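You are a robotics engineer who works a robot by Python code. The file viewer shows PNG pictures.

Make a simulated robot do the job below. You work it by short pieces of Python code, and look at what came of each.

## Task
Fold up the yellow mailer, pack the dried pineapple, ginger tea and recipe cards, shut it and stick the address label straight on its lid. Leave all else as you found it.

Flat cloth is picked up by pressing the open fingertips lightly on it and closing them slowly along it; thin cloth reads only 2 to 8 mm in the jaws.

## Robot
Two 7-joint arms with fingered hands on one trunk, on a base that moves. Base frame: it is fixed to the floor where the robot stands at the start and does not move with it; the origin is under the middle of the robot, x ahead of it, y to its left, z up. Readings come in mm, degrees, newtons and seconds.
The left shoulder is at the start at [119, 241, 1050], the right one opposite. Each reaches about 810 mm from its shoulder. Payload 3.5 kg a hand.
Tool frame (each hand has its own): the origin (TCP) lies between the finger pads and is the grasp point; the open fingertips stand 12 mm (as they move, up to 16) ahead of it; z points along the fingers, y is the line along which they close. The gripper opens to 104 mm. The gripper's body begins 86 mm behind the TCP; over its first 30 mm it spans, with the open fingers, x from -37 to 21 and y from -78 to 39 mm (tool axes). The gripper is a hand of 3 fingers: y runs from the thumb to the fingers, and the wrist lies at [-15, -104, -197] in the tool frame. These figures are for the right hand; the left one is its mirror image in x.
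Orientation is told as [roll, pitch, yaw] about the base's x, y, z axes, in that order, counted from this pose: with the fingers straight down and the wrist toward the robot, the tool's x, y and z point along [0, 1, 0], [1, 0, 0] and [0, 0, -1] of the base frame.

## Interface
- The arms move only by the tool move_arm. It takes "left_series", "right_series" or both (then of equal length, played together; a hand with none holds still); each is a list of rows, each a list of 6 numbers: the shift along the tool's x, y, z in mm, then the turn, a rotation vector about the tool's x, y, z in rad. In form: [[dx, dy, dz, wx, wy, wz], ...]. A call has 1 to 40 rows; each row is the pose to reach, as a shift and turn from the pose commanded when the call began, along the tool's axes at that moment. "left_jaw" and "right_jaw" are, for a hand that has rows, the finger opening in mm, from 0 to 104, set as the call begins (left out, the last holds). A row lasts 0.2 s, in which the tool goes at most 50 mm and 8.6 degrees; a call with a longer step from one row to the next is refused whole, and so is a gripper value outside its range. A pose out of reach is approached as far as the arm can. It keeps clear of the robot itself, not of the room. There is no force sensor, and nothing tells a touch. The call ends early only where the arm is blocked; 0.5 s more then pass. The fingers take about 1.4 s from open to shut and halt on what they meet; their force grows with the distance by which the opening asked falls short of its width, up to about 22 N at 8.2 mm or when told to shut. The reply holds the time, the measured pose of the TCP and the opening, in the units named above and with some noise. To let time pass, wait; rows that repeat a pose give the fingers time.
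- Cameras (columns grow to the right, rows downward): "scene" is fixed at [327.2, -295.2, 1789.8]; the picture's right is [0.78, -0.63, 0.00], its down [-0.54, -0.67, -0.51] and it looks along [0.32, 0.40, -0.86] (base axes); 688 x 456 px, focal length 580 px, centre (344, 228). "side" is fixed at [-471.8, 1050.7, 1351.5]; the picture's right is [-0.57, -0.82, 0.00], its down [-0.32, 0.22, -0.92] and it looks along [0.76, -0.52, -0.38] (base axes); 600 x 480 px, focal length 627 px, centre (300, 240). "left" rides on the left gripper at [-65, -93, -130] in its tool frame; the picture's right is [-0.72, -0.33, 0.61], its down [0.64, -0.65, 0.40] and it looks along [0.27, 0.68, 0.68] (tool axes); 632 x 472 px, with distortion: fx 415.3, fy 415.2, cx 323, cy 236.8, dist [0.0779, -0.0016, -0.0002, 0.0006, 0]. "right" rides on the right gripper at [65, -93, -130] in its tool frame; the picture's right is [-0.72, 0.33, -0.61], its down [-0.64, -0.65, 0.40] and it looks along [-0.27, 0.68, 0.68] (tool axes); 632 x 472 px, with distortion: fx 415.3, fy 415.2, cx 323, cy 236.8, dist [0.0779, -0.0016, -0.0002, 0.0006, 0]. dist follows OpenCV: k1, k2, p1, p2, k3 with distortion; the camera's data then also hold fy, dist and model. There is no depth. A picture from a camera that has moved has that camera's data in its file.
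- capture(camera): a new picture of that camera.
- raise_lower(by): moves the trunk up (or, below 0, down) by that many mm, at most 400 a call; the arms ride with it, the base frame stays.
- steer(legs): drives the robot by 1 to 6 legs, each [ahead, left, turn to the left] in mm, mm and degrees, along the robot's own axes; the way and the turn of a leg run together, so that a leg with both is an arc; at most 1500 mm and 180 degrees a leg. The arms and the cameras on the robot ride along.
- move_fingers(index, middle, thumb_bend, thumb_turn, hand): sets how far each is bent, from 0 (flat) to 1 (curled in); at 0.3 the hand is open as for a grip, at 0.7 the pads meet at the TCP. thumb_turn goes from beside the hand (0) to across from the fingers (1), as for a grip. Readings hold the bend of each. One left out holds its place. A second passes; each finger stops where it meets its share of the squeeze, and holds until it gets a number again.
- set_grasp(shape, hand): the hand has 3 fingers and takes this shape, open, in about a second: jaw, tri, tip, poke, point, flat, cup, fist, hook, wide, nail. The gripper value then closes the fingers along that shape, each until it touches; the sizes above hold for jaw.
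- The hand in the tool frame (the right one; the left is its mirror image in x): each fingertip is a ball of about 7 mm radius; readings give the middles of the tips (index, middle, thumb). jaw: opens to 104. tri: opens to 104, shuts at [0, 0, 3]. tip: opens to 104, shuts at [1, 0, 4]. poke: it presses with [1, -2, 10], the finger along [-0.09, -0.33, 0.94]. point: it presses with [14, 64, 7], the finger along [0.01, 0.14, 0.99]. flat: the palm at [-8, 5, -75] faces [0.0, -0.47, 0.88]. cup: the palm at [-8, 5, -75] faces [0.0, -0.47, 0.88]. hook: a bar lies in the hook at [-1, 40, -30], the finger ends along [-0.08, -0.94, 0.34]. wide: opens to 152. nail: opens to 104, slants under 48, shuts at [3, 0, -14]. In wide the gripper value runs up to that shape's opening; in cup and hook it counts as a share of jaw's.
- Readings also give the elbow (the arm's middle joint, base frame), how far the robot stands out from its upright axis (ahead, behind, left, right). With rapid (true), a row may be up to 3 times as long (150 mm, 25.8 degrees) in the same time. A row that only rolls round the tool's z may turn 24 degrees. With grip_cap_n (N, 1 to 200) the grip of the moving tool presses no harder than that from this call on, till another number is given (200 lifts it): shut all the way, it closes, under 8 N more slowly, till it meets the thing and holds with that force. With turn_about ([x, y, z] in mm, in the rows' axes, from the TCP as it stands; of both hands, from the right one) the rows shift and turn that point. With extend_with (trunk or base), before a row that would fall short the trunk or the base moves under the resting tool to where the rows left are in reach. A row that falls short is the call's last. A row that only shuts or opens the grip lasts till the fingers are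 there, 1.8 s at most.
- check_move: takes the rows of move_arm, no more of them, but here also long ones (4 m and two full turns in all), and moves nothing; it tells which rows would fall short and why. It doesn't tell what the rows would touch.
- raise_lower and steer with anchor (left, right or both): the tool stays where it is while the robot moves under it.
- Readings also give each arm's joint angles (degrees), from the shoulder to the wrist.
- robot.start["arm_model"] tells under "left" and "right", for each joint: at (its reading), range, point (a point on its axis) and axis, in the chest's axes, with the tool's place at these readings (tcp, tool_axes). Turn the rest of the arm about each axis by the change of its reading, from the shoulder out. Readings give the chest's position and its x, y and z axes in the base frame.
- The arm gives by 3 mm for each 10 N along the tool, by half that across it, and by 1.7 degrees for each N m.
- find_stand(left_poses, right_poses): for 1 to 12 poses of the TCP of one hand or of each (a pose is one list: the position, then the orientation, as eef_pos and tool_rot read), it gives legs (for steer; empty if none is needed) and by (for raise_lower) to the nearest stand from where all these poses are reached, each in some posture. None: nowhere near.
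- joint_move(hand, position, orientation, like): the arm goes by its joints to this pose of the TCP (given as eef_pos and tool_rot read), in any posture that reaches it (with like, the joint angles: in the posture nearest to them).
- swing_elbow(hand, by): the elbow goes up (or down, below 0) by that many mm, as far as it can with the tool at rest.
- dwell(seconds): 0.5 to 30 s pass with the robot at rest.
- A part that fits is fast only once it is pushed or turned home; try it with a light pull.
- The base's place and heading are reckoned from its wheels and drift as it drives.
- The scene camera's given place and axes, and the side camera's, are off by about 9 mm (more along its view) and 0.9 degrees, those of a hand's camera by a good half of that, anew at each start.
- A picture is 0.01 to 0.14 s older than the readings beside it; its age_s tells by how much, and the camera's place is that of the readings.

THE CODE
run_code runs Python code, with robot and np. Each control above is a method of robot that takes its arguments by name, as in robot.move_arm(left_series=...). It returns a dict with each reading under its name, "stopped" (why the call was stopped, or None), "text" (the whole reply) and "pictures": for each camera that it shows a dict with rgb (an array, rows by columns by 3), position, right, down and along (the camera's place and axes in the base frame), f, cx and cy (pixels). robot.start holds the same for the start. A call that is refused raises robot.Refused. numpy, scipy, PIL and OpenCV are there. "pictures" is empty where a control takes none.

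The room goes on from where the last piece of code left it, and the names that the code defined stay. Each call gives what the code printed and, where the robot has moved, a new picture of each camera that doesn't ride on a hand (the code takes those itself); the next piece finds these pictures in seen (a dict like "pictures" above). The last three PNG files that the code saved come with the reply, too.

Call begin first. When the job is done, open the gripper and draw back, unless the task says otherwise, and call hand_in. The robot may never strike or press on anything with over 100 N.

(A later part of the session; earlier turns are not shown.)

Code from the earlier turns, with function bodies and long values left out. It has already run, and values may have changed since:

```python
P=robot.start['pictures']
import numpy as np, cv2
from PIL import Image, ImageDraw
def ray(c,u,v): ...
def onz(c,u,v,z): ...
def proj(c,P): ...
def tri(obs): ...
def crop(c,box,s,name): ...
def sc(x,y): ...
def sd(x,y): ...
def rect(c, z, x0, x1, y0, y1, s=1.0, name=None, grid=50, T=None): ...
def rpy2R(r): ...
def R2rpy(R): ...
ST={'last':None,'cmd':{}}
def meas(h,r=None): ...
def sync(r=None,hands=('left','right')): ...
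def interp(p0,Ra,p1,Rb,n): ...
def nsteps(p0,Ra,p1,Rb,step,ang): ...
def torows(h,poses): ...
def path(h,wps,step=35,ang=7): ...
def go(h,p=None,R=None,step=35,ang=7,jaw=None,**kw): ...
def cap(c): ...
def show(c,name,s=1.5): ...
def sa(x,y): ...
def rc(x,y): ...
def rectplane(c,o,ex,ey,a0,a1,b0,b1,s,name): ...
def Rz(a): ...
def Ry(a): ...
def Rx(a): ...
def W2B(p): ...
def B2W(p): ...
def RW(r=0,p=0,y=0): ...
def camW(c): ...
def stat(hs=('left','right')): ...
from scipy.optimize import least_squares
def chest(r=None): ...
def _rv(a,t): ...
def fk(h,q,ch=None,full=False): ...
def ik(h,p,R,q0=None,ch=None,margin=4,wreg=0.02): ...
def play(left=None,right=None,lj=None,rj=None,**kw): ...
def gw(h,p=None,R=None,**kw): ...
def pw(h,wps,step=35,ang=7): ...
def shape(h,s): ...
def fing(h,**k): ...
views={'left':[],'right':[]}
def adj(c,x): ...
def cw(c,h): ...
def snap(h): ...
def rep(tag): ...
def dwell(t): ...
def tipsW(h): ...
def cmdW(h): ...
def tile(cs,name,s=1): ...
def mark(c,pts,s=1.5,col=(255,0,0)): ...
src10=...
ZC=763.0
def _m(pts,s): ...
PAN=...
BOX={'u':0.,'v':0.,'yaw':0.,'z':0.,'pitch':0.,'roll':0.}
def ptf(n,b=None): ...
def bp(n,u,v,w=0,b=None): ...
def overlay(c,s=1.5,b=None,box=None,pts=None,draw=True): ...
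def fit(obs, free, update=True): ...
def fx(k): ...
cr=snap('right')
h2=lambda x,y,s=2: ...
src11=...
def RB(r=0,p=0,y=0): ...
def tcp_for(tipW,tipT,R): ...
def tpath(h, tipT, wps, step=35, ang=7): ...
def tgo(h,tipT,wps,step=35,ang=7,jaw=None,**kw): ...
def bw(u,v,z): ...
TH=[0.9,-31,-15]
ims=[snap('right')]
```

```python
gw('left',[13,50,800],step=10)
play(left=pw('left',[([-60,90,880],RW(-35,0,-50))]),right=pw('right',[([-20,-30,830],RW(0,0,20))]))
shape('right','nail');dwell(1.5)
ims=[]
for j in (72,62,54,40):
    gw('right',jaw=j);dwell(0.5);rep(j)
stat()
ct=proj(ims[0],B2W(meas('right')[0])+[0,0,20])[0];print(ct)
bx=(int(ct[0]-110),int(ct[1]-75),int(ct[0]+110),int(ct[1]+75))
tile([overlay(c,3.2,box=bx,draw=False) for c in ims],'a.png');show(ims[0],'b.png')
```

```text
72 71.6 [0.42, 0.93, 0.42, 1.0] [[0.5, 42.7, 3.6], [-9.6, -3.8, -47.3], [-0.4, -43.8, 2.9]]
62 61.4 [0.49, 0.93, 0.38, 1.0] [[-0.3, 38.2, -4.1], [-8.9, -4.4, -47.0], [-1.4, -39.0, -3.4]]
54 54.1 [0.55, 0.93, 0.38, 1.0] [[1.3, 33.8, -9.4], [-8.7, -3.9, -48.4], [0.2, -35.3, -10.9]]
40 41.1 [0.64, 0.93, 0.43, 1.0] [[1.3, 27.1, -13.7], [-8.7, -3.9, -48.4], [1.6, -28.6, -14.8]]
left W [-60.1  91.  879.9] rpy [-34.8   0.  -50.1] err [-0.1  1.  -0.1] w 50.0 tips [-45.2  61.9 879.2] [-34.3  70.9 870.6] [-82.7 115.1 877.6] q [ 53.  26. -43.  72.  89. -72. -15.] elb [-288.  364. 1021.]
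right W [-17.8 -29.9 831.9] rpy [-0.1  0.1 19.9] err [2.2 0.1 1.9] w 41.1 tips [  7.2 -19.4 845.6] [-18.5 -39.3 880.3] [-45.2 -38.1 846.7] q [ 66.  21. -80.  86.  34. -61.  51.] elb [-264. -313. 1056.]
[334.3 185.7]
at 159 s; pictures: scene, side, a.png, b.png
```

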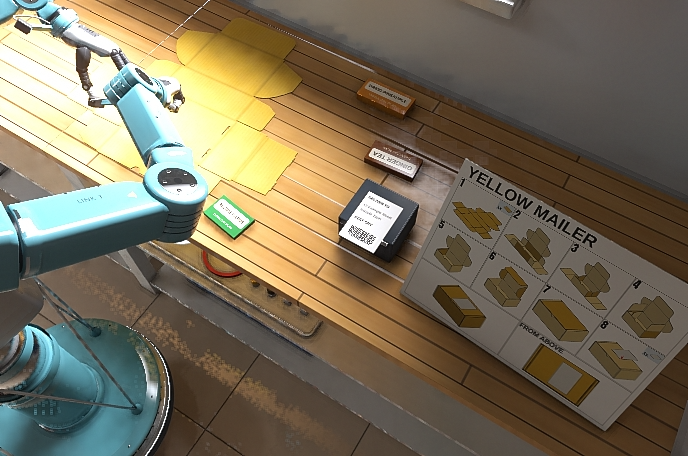

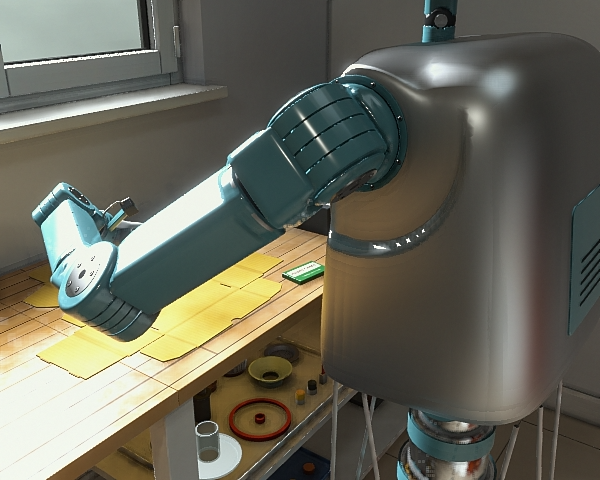

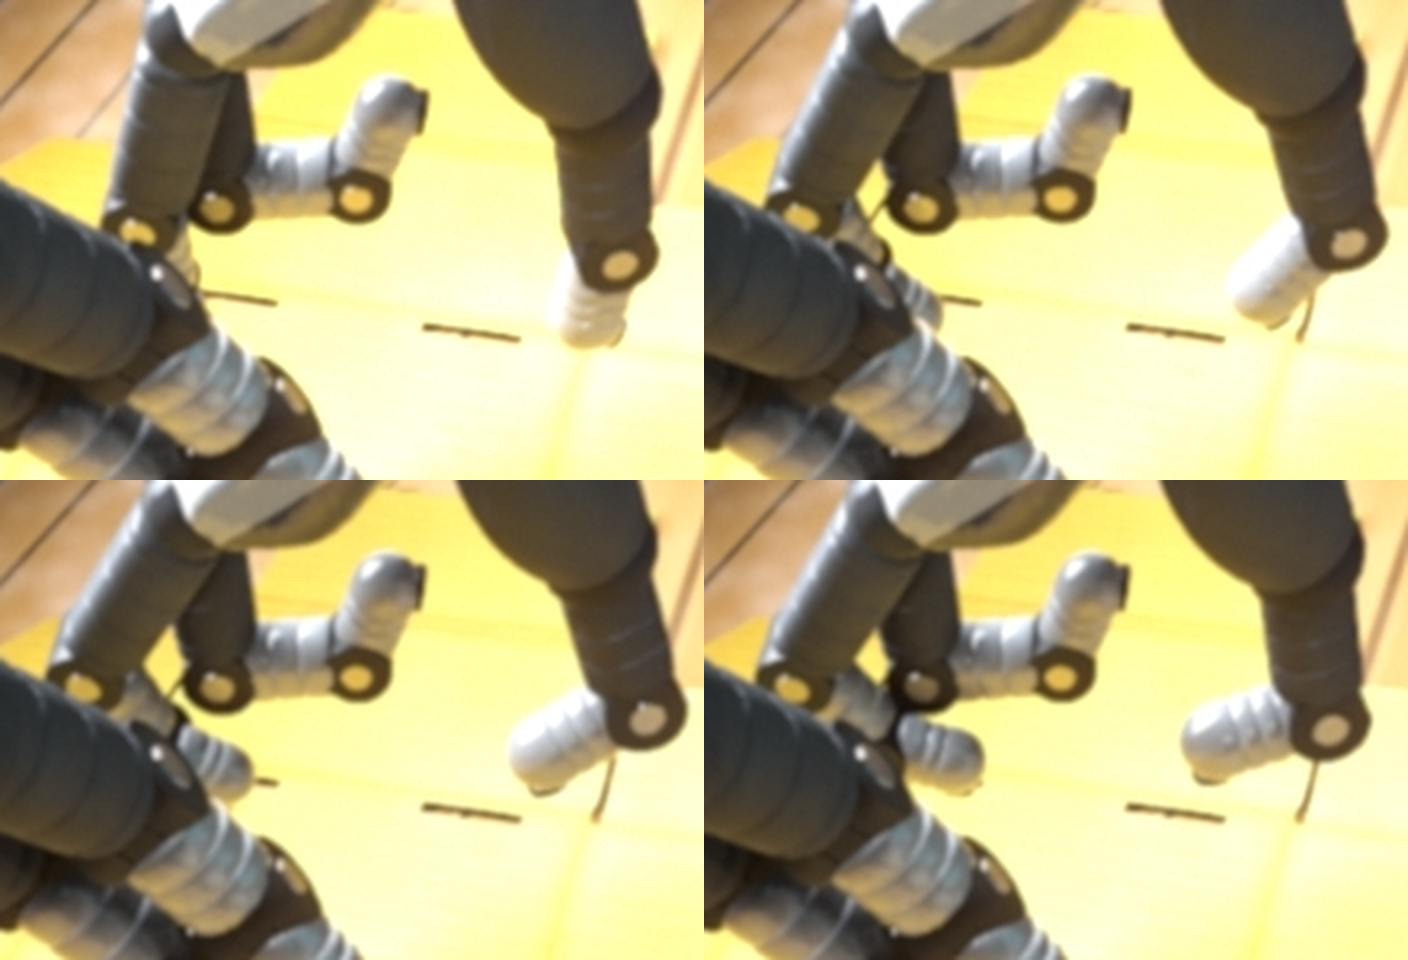

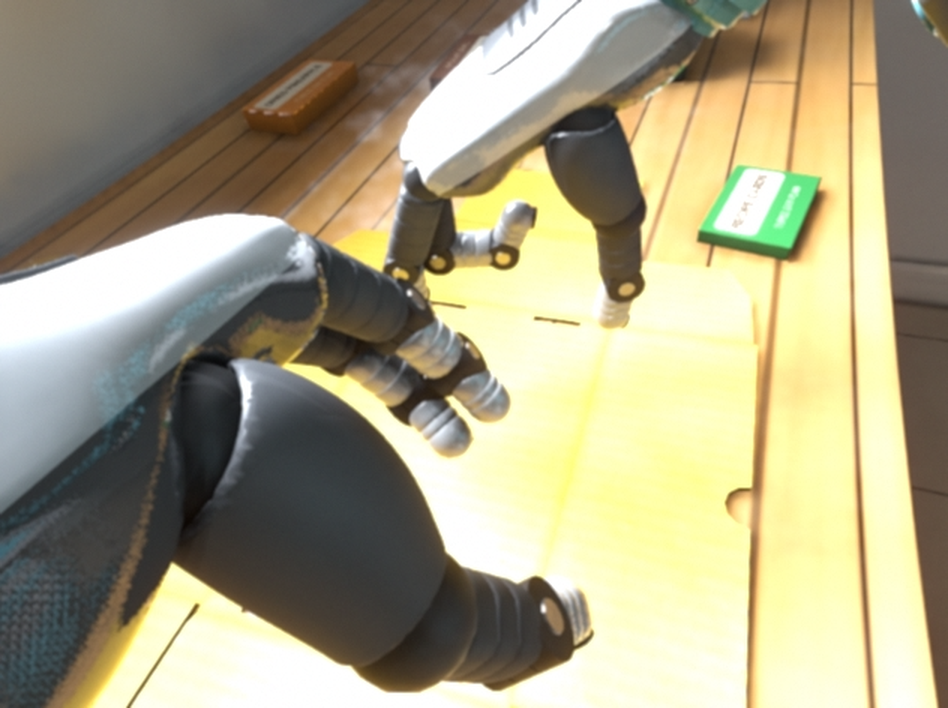

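```python
shape('right','jaw');dwell(1.5)
play(left=pw('left',[([-60,200,930],RW(0,0,-30))]),right=pw('right',[([-60,-200,950],RW(0,0,10)),([-150,-330,920],RW(0,0,0))]))
g1=snap('right')
gw('right',[-170,-300,870],RW(0,0,-20));g2=snap('right')
gw('right',[-150,-330,950],RW(0,0,0))
gw('right',[0,-520,1010],RW(0,0,0));g3=snap('right');stat()
show(g1,'a.png',2);show(g2,'b.png',2);show(g3,'c.png',2)
```

```text
left W [-60.9 199.7 931. ] rpy [ -0.   -0.1 -30.2] err [-0.9 -0.3  1. ] w 50.0 tips [-36.2 178.9 926.4] [-27.7 193.2 927.4] [-89.5 216.2 927.9] q [ 51.  48. -46. 113.  52. -71.  21.] elb [-335.  462. 1060.]
right W [   2.6 -519.9 1009.5] rpy [0.2 0.1 0.1] err [ 2.6  0.1 -0.5] w 98.3 tips [  60.3 -513.4 1006.6] [  62.  -531.5 1005.4] [ -57.9 -520.1 1009. ] q [ 79.  66. -61.  68.  80. -62.  -3.] elb [-376. -499. 1174.]
at 168 s; pictures: scene, side, a.png, b.png, c.png
```

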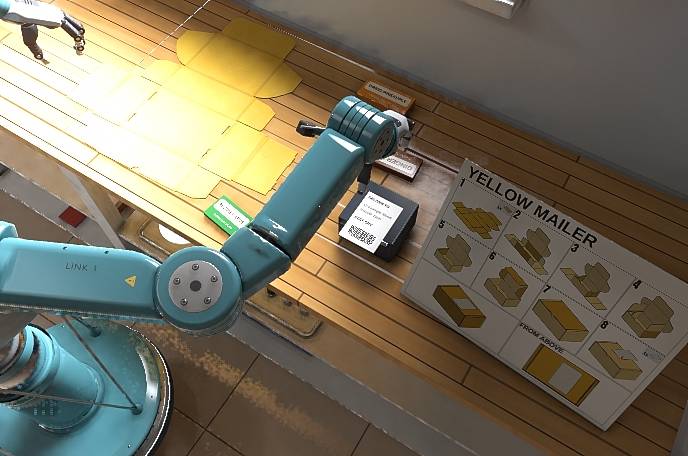

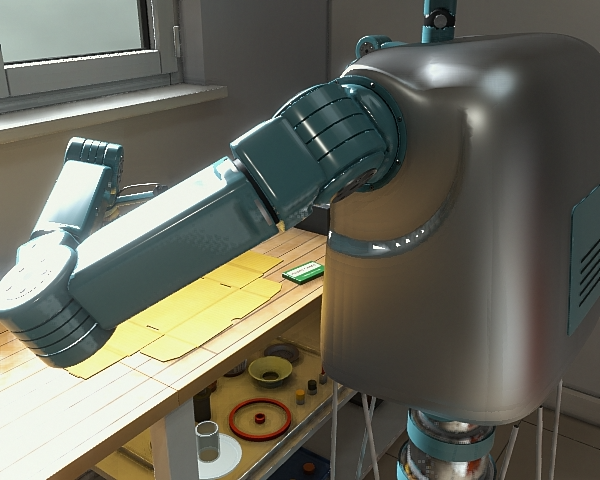

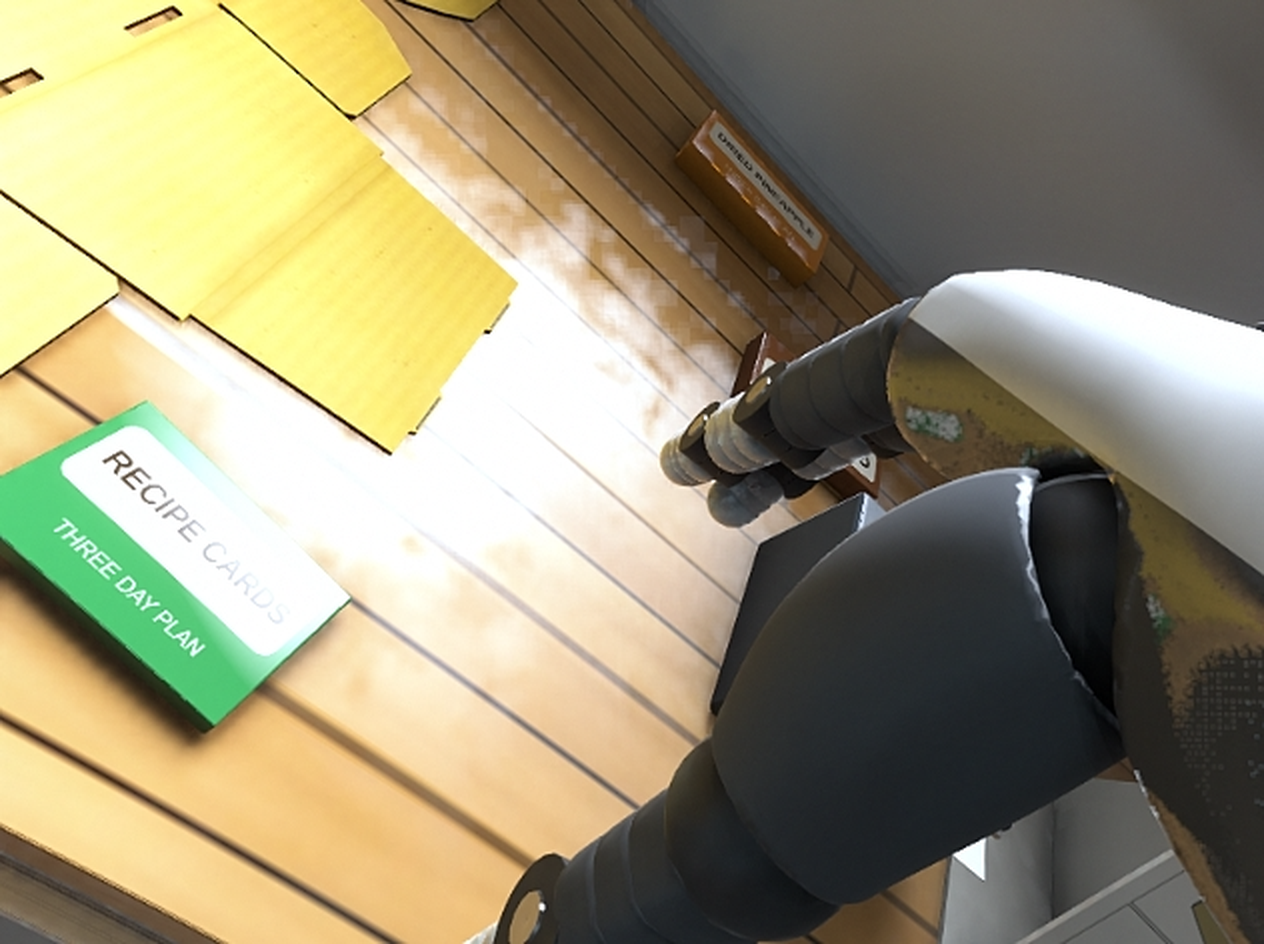

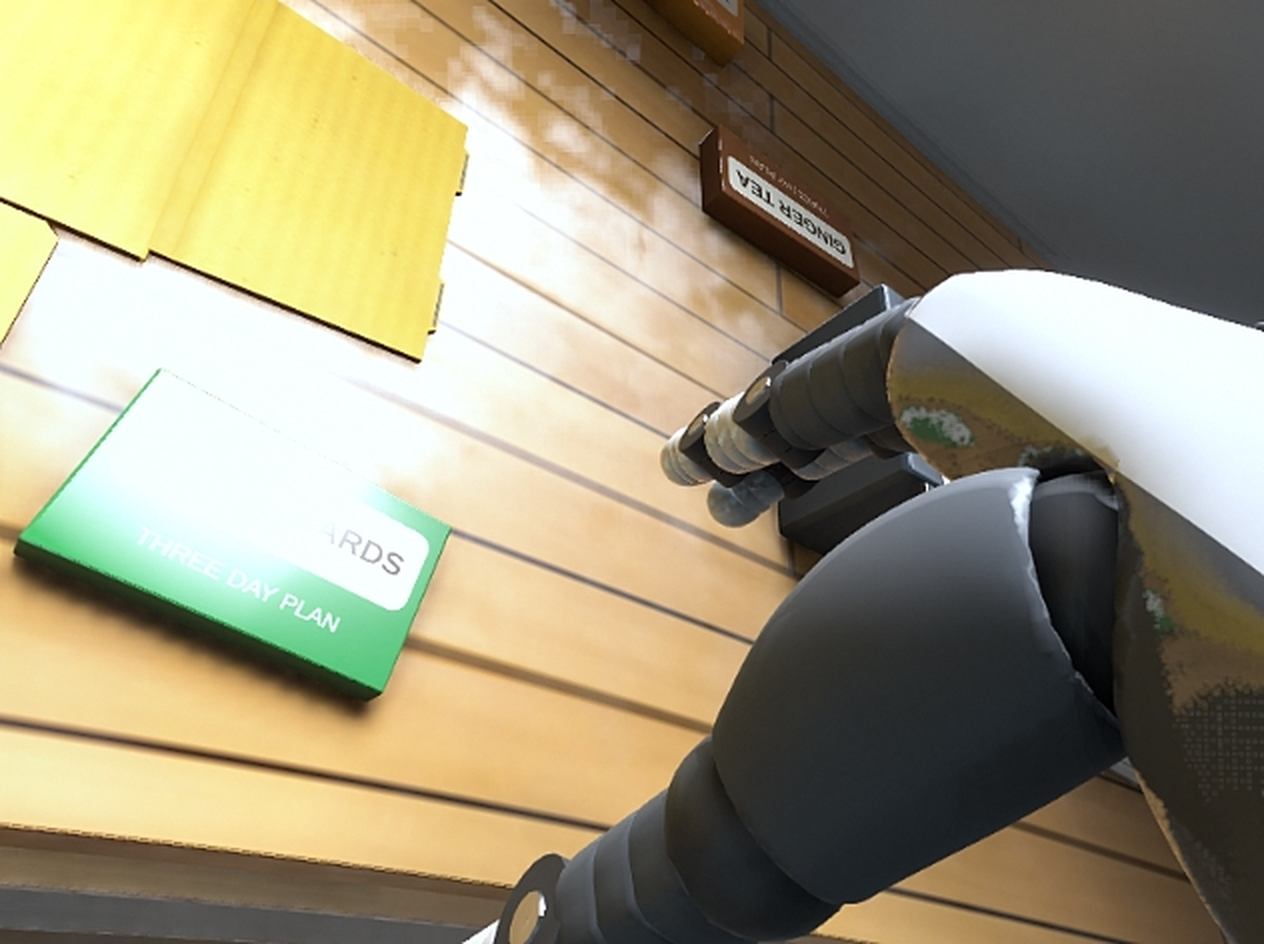

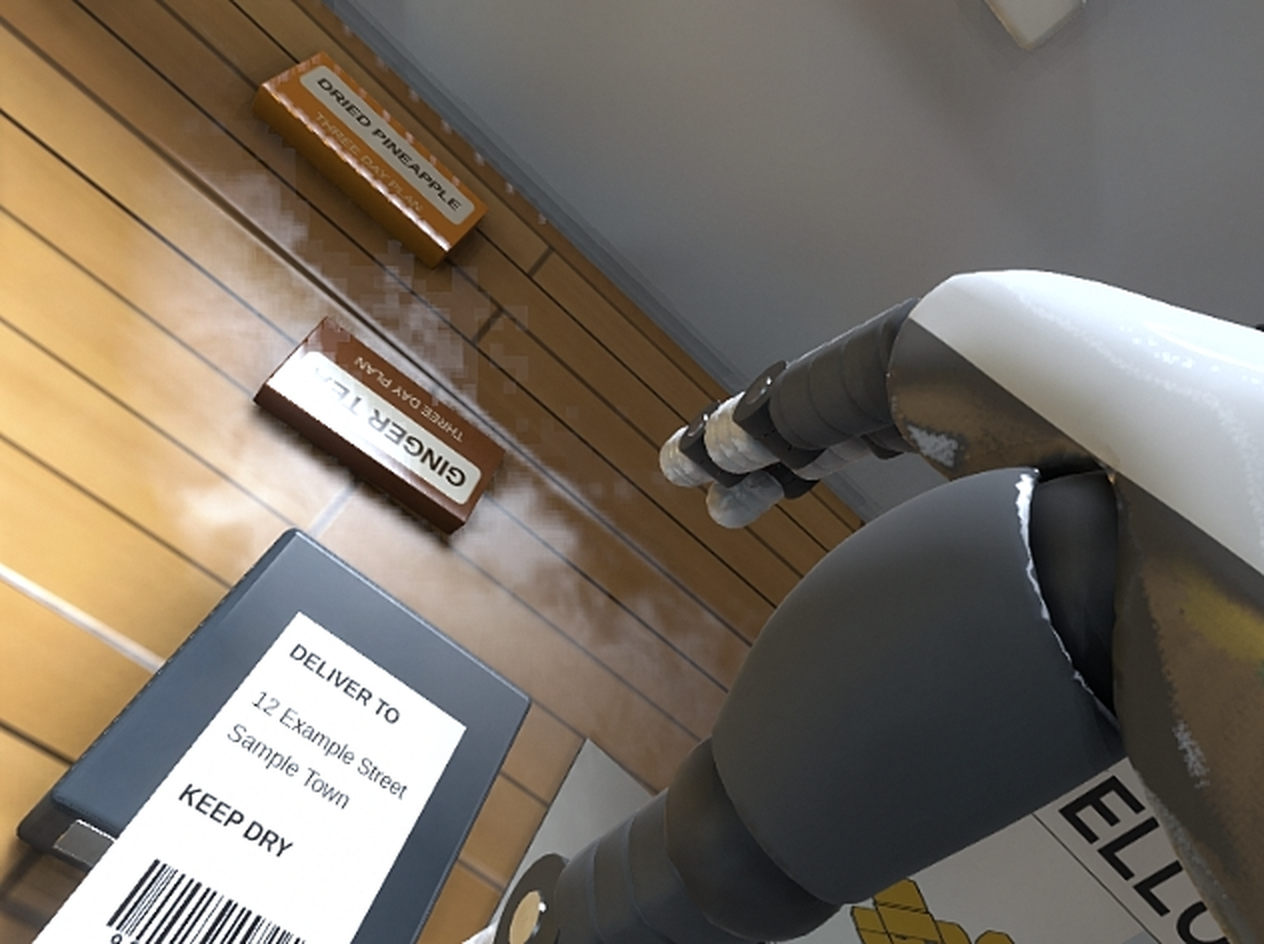

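```python
def T2(*a): 
    p,e=tri([(c,x/s-.5,y/s-.5) for c,x,y,s in a]);print(p,e);return p
r3=cw(views['right'][3],'right');SC=cw(P['scene'],'scene');SD=cw(P['side'],'side')
print('cards')
T2((g1,147,401,2),(g2,159,369,2),(r3,178,338,1));T2((g1,351,598,2),(g2,452,527,2),(r3,261,414,1));T2((g1,212,724,2),(g2,382,692,2));T2((g2,17,539,2),(r3,116,400,1))
for z in (772,):
    print([onz(g2,x/2-.5,y/2-.5,z) for x,y in((159,369),(452,527),(382,692),(17,539))])
print('pine');T2((g1,714,110,2),(g3,323,54,2));T2((g1,830,237,2),(g3,487,207,2));T2((g1,812,272,2),(g3,446,252,2))
print('tea');T2((g2,717,127,2),(g3,327,317,2));T2((g2,860,282,2),(g3,465,521,2));T2((g2,720,187,2),(g3,269,388,2))
print('label');T2((g3,299,612,2),(SC,369,191,1));T2((g3,467,727,2),(SC,403,208,1))
fit([(g1,('IR',-65,-277.5),h2(389,451)),(g1,('IR',65,-277.5),h2(517,283)),(g1,('B',37,-104),h2(153,20)),(g2,('IR',-65,-277.5),h2(421,360)),(g2,('IR',65,-277.5),h2(467,127)),(g1,('SR',-72,-192),h2(180,319))],['u','v','yaw'])
rect(SC,762,-250,450,-750,350,1.2,'a.png',50)
```

```text
cards
[ -86.8 -206.9  770.6] [1.5, 0.9, 0.8]
[ -97.7 -297.9  765.7] [0.7, 0.6, 0.3]
[-155.1 -288.4  766.5] [0.8, 0.8]
[-140.8 -197.7  765.6] [1.1, 1.1]
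[array([ -88.2, -206.1,  772. ]), array([-101.8, -295.7,  772. ]), array([-157.6, -286.5,  772. ]), array([-143.9, -197. ,  772. ])]
pine
[ 357.7 -292.8  776.6] [0.3, 0.3]
[ 355.3 -416.3  779.6] [1.6, 1.6]
[ 306.3 -417.   773.7] [0.0, 0.0]
tea
[ 208.  -401.1  772.9] [1.4, 1.4]
[ 161.8 -519.2  774.7] [0.9, 0.9]
[ 155.6 -405.8  772.1] [1.4, 1.4]
label
[  44.6 -477.9  842. ] [1.0, 1.0]
[  46.4 -553.1  842. ] [1.4, 1.4]
{'u': 14.6, 'v': 4.6, 'yaw': 2.7} res [ 0.1  1.3  1.  -0.1 -0.6 -0.9  1.3 -0.2  2.  -1.1 -1.7 -0.9]
at 168 s; pictures: a.png
```

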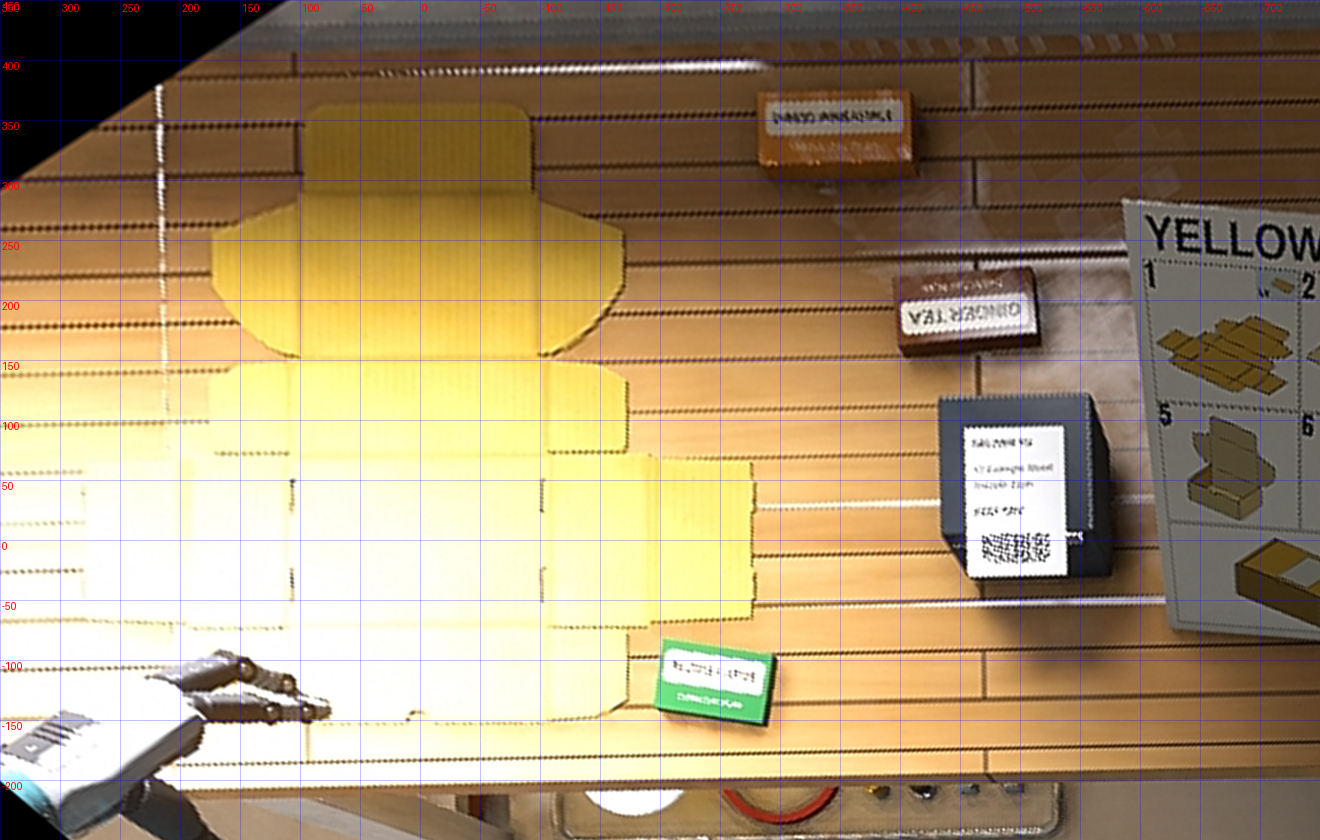

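```python
play(right=pw('right',[([-130,-330,950],RW(0,0,0)),([-121,-245,830],RW(0,0,-8.5))]),rj=85)
gw('right',[-121,-245,785],step=15);gw('right',[-121,-245,773.5],step=4);stat(['right'])
gw('right',jaw=40,grip_cap_n=8);dwell(0.5);stat(['right'])
gw('right',[-121,-245,800],step=8);stat(['right'])
c=snap('right');show(c,'a.png')
```

```text
right W [-119.4 -244.8  773.7] rpy [ 0.1  0.1 -8.2] err [1.6 0.2 0.2] w 84.3 tips [ -70.  -246.4  768.9] [ -73.2 -263.8  769.6] [-168.3 -237.9  771.2] q [ 49.  55. -78. 113.  16. -65.  80.] elb [-381. -463. 1058.]
right W [-119.5 -245.   773.6] rpy [ 0.1  0.1 -8.3] err [ 1.5 -0.   0.1] w 52.8 tips [ -87.4 -243.9  769. ] [ -90.  -260.7  769.5] [-155.4 -240.   770.4] q [ 49.  55. -78. 113.  16. -65.  80.] elb [-381. -463. 1058.]
right W [-119.8 -245.4  801.3] rpy [ 0.2  0.2 -8.3] err [ 1.2 -0.4  1.3] w 52.8 tips [ -87.7 -244.3  796.6] [ -90.2 -261.2  797.2] [-155.6 -240.4  798.1] q [ 52.  56. -77. 117.  19. -67.  80.] elb [-380. -466. 1069.]
at 176 s; pictures: scene, side, a.png
```

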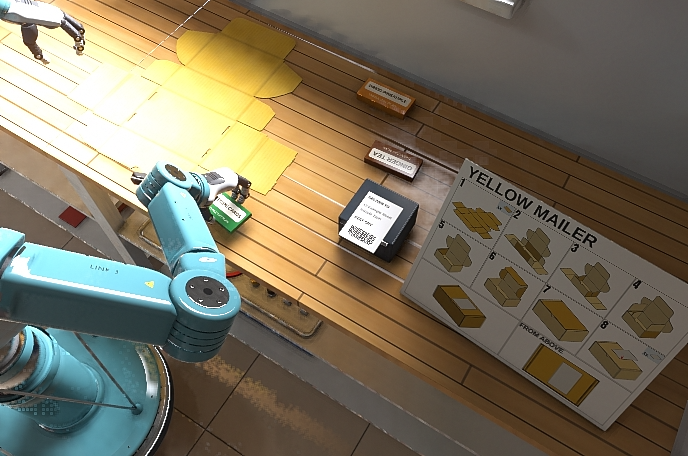

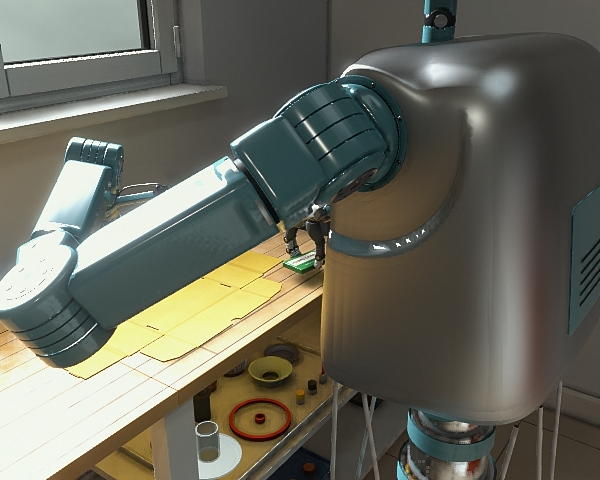

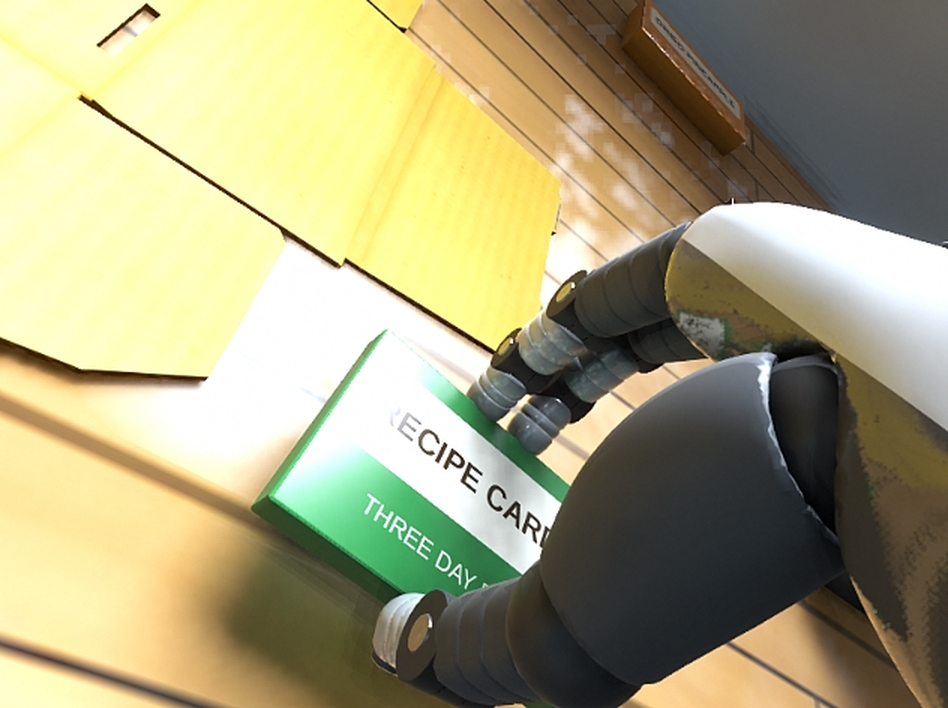

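```python
play(right=pw('right',[([-145,-410,800],RW(0,0,0),20),([-145,-410,780],None,8),([-145,-410,774],None,3)]))
gw('right',jaw=80,grip_cap_n=200);dwell(0.5)
gw('right',[-145,-410,900],step=20)
play(right=pw('right',[(bw(20,-130,880),RB(0,0,40)),(bw(20,-130,790),None,25)]),left=pw('left',[(bw(20,130,880),RB(0,0,-40)),(bw(20,130,790),None,25)]),lj=50,rj=50)
play(right=pw('right',[(bw(20,-130,773.5),None,4)]),left=pw('left',[(bw(20,130,773.5),None,4)]));stat()
pl=cmdW('left');pr=cmdW('right')
play(right=pw('right',[(pr+[-40,0,0],None,8)]),left=pw('left',[(pl+[-40,0,0],None,8)]));stat()
b=dict(BOX);b['u']-=40
tile([overlay(snap('left'),1,b),overlay(snap('right'),1,b)],'a.png')
```

```text
left W [ 28.1 135.8 774.7] rpy [  0.1   0.1 -37.2] err [-0.4  0.4  1.2] w 50.5 tips [ 50.1 112.  769.9] [ 59.1 125.7 771.6] [  1.7 155.6 771.8] q [ 52.  23. -54.  67.  50. -49.  -5.] elb [-289.  346. 1013.]
right W [  42.  -124.3  775.6] rpy [ 0.2  0.  42.6] err [1.4 0.  2.1] w 50.0 tips [ 61.4 -98.4 771.6] [  73.7 -111.   771.5] [  17.5 -147.   772.3] q [ 66.  22. -76.  54.  77. -39. -19.] elb [-265. -323. 1056.]
left W [ -9.7 134.9 774.3] rpy [  0.2  -0.2 -37.3] err [ 1.8 -0.5  0.8] w 50.4 tips [ 12.3 111.1 769.7] [ 22.3 124.3 771.1] [-36.1 154.7 771.2] q [ 47.  28. -54.  80.  45. -51.   3.] elb [-310.  371. 1000.]
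right W [   2.8 -123.4  774.9] rpy [ 0.2  0.  42.6] err [2.2 0.9 1.4] w 49.6 tips [ 22.2 -97.5 770.9] [  34.4 -110.1  770.8] [ -21.7 -146.1  771.6] q [ 64.  30. -79.  71.  67. -38.  -4.] elb [-282. -356. 1055.]
at 189 s; pictures: scene, side, a.png
```

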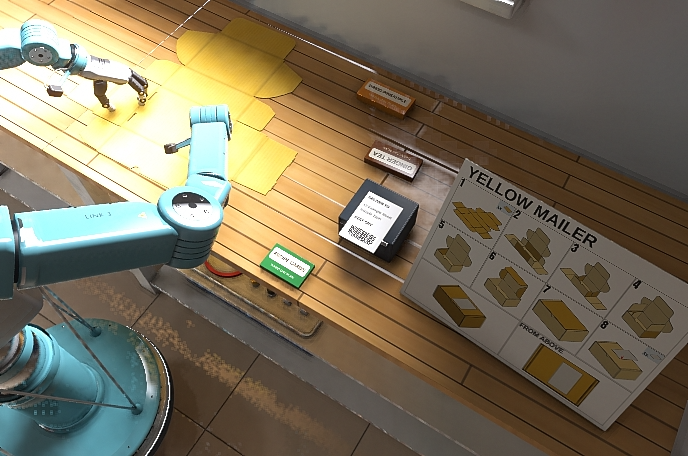

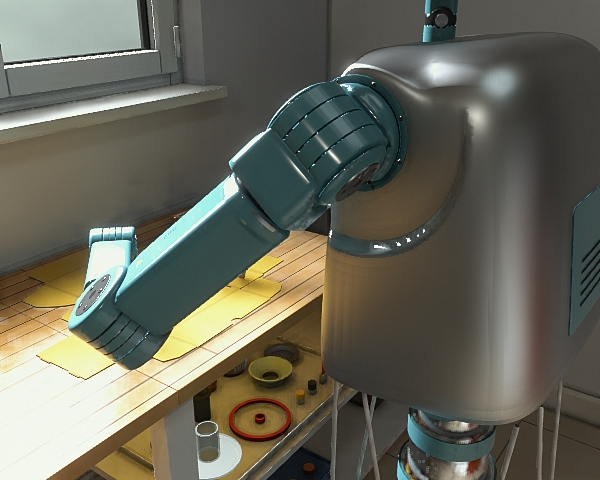

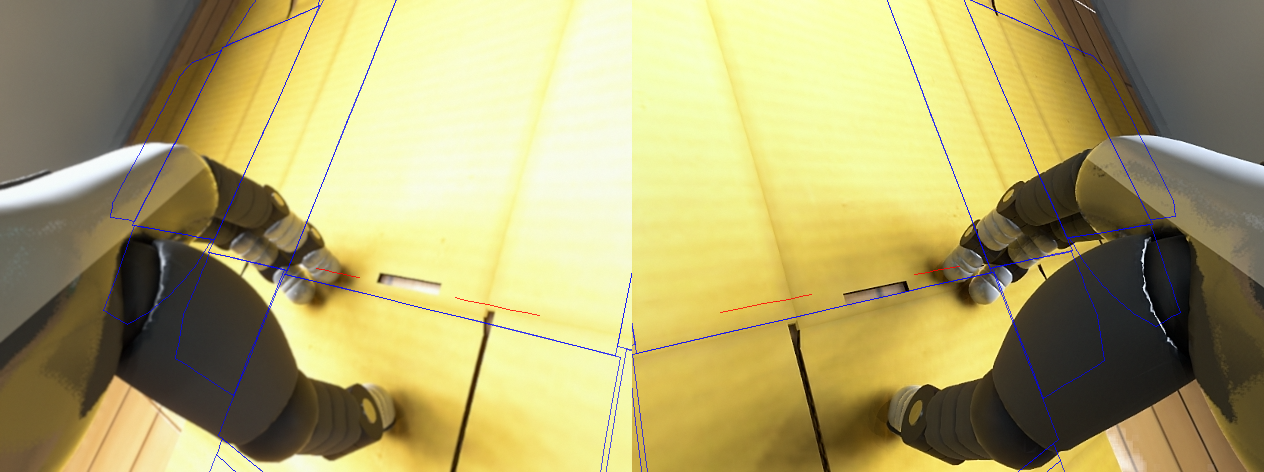

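```python
ZC=761.7
play(right=pw('right',[(bw(10,-125,795),RB(0,0,20))]),left=pw('left',[(bw(10,125,795),RB(0,0,-20))]),lj=104,rj=104);dwell(0.7)
play(right=pw('right',[(bw(10,-125,770.5),None,5)]),left=pw('left',[(bw(10,125,770.5),None,5)]));stat()
pl=cmdW('left');pr=cmdW('right')
play(right=pw('right',[(pr+[-40,0,0],None,8)]),left=pw('left',[(pl+[-40,0,0],None,8)]));stat()
b=dict(BOX);b['u']-=40
tile([overlay(snap('left'),1,b),overlay(snap('right'),1,b)],'a.png')
```

```text
left W [ 19.5 129.7 773.2] rpy [ -0.   -0.9 -17.3] err [ 0.7 -0.2  2.7] w 96.1 tips [ 69.5 107.4 770.5] [ 78.8 122.4 769.9] [-36.5 146.9 771.8] q [ 47.  22. -52.  76.  26. -55.  28.] elb [-304.  341.  994.]
right W [  31.6 -120.9  773.8] rpy [-0.1 -0.5 22.7] err [ 1.2 -1.1  3.3] w 101.5 tips [ 83.  -93.  770.9] [  89.7 -107.8  769.9] [ -24.6 -144.   771.4] q [ 62.  25. -76.  68.  44. -42.  28.] elb [-276. -335. 1045.]
left W [-20.7 130.4 773. ] rpy [  0.1  -0.9 -17.2] err [0.6 0.5 2.5] w 95.5 tips [ 33.8 106.9 771.2] [ 39.7 123.9 770.1] [-77.8 147.7 770.7] q [ 41.  25. -51.  88.  22. -60.  32.] elb [-329.  358.  979.]
right W [  -6.4 -122.1  773.2] rpy [-0.  -0.5 22.4] err [ 3.2 -2.3  2.7] w 101.8 tips [ 45.1 -94.5 770.3] [  52.6 -109.6  770.5] [ -62.7 -144.9  770.8] q [ 59.  30. -76.  81.  37. -46.  37.] elb [-296. -358. 1040.]
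at 195 s; pictures: scene, side, a.png
```

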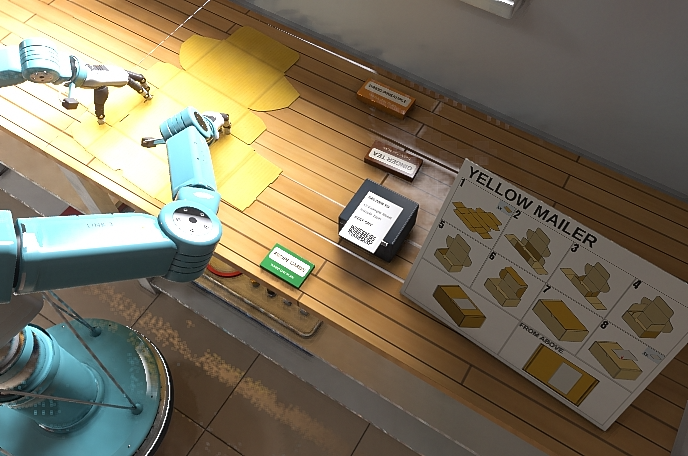

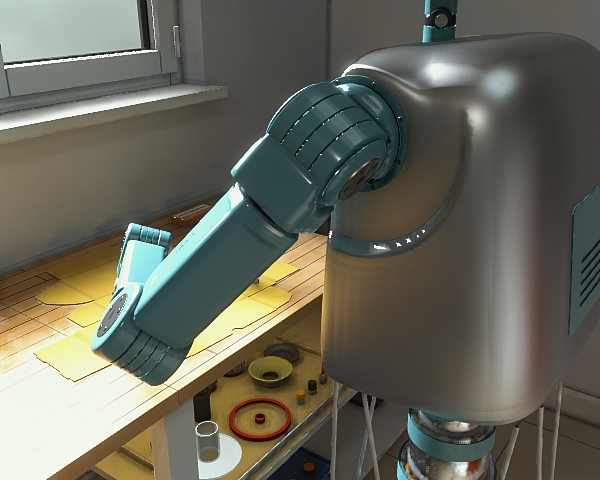

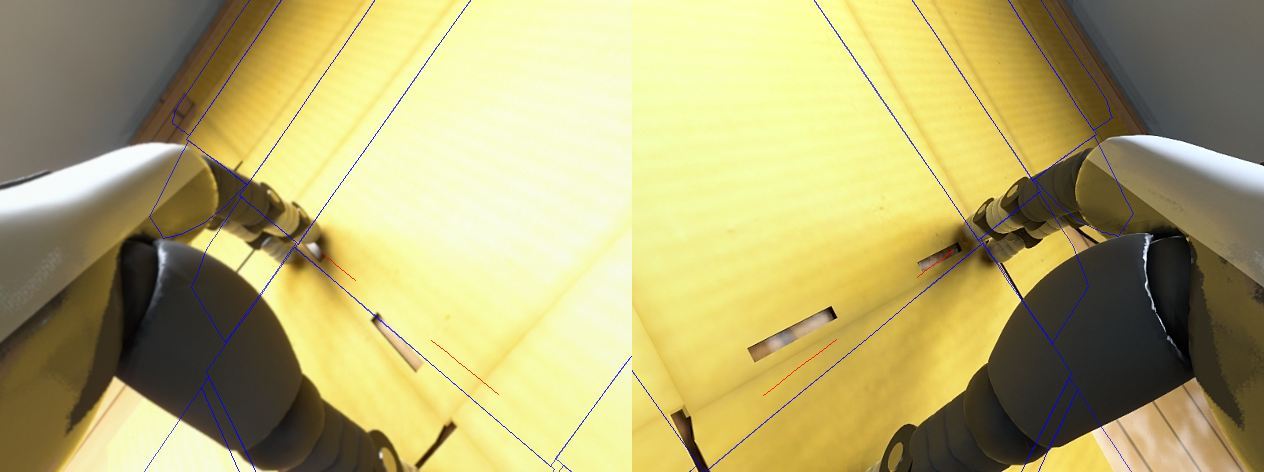

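```python
play(right=pw('right',[(cmdW('right')+[0,0,90],None,20)]),left=pw('left',[(cmdW('left')+[0,0,90],None,20)]))
shape('left','flat');shape('right','flat');dwell(1.5)
play(right=pw('right',[([-110,-150,880],RW(0,0,20))]),left=pw('left',[([-110,150,880],RW(0,0,-20))]))
cl=snap('left');cr=snap('right');stat();print(ST['last']['left_fingertips'],ST['last']['right_fingertips'])
BOX.update(u=-14,v=8,yaw=-4,F=0)
overlay(cl,1.5).save('a.png');overlay(cr,1.5).save('b.png')
```

```text
left W [-110.8  150.2  878.9] rpy [  0.   0. -20.] err [-0.8  0.2 -1.1] w 0.0 tips [-25.  106.8 903.4] [ -7.6 124.8 897.8] [-71.2  93.  925.4] q [ 38.  39. -47. 122.  29. -80.  39.] elb [-356.  423. 1003.]
right W [-108.5 -151.9  880.4] rpy [-0.1 -0.1 19.9] err [ 1.5 -1.9  0.4] w 0.0 tips [ -23.7 -109.8  902.7] [  -5.2 -125.7  899.6] [-69.4 -94.9 927.3] q [ 61.  50. -73. 121.  36. -67.  52.] elb [-338. -445. 1083.]
[[-11.4, 95.5, -24.5], [11.5, 105.7, -18.9], [-40.2, 56.8, -46.5]] [[10.7, 94.1, -22.2], [-10.5, 106.1, -19.0], [40.3, 56.2, -46.9]]
at 203 s; pictures: scene, side, a.png, b.png
```

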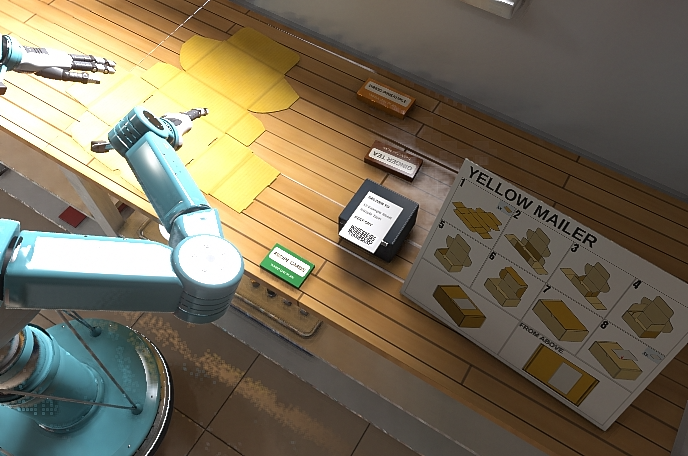

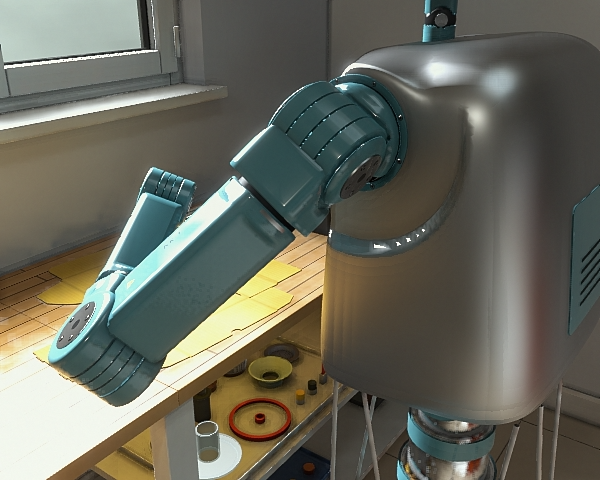

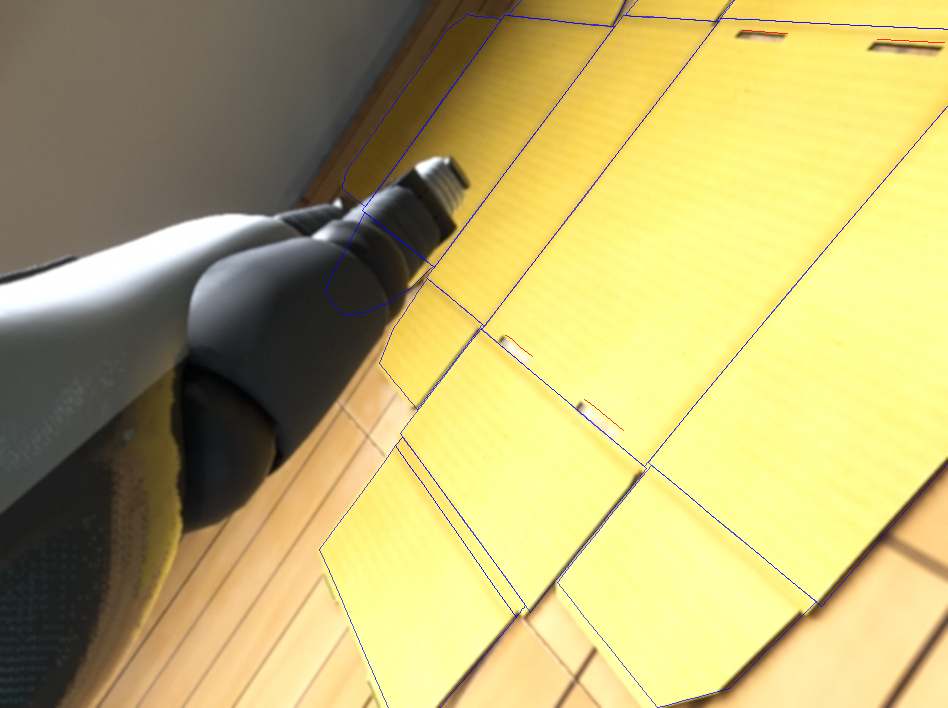

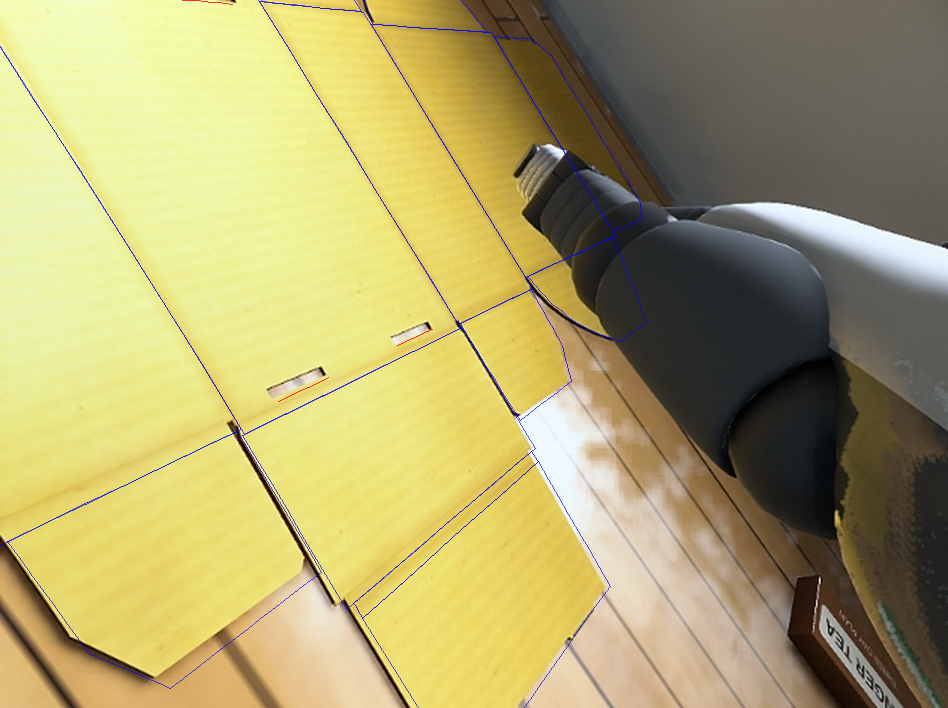

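```python
h15=lambda x,y:(x/1.5,y/1.5)
fit([(cl,('B',37,104),h15(514,350)),(cl,('B',-37,104),h15(600,419)),(cl,('B',37,-104),h15(761,36)),(cl,('B',-37,-104),h15(905,49)),(cr,('B',-37,-104),h15(296,382)),(cr,('B',37,-104),h15(411,333)),(cr,('SR',-72,-192),h15(335,603))],['u','v','yaw'])
MID={'left':[11.5,105.7,-19],'right':[-10.5,106,-19]}
def both(tl,wl,tr,wr,**kw): return play(left=tpath('left',tl,wl),right=tpath('right',tr,wr),**kw)
def sim2(tl,pl,Rl,tr,pr,Rr,n,**kw):
    out={}
    for h,t,p,R in(('left',tl,pl,Rl),('right',tr,pr,Rr)):
        p0,Ra=ST['cmd'][h];t=np.array(t,float);R=Ra if R is None else R
        out[h]=[(a-Rk@t,Rk) for a,Rk in interp(p0+Ra@t,Ra,W2B(p),R,n)]
    return play(**out,**kw)
both(MID['left'],[(bw(40,150,790),RW(0,0,-20))],MID['right'],[(bw(40,-150,790),RW(0,0,20))])
sim2(MID['left'],bw(40,150,764),None,MID['right'],bw(40,-150,764),None,5);stat()
BOX.update(u=-100,v=0,yaw=0.5)
sim2(MID['left'],bw(38,150,764),None,MID['right'],bw(38,-150,764),None,10);stat()
tile([overlay(snap('left'),1),overlay(snap('right'),1)],'a.png')
```

```text
{'u': -14.2, 'v': 11.7, 'yaw': -4.5} res [ 0.5 -0.1 -1.8  0.8  0.9  1.1  0.5  0.3  0.9  0.4 -0.5 -0.1  0.9  0.6]
left W [-67.1 184.2 745.7] rpy [  0.   -0.4 -19.9] err [-1.4  0.7  0.7] w 0.0 tips [ 18.7 141.  770.9] [ 37.9 157.6 768.5] [-27.6 127.2 792.6] q [ 32.  36. -49.  96.  24. -53.  30.] elb [-377.  412.  978.]
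right W [ -87.8 -169.2  746.9] rpy [ 0.  -0.4 19.8] err [ 1.6 -1.9  1.9] w 0.0 tips [  -2.2 -127.3  769.6] [  16.  -143.6  768.7] [ -48.9 -112.4  794.2] q [ 50.  44. -77.  99.  24. -46.  50.] elb [-355. -423. 1034.]
left W [-165.8  176.2  747.3] rpy [  0.2  -0.9 -19.8] err [0.7 0.5 2.3] w 0.0 tips [-80.3 133.1 773.3] [-62.7 150.6 767.7] [-126.8  119.2  794.5] q [ 18.  43. -49. 116.  11. -58.  42.] elb [-436.  438.  975.]
right W [-162.7 -177.5  747.9] rpy [-0.2 -0.5 19.8] err [ 1.2 -1.5  2.9] w 0.0 tips [ -75.8 -133.2  773.9] [ -59.2 -151.3  769.4] [-123.9 -120.5  795.1] q [ 42.  52. -77. 114.  13. -50.  59.] elb [-395. -452. 1038.]
at 208 s; pictures: scene, side, a.png
```

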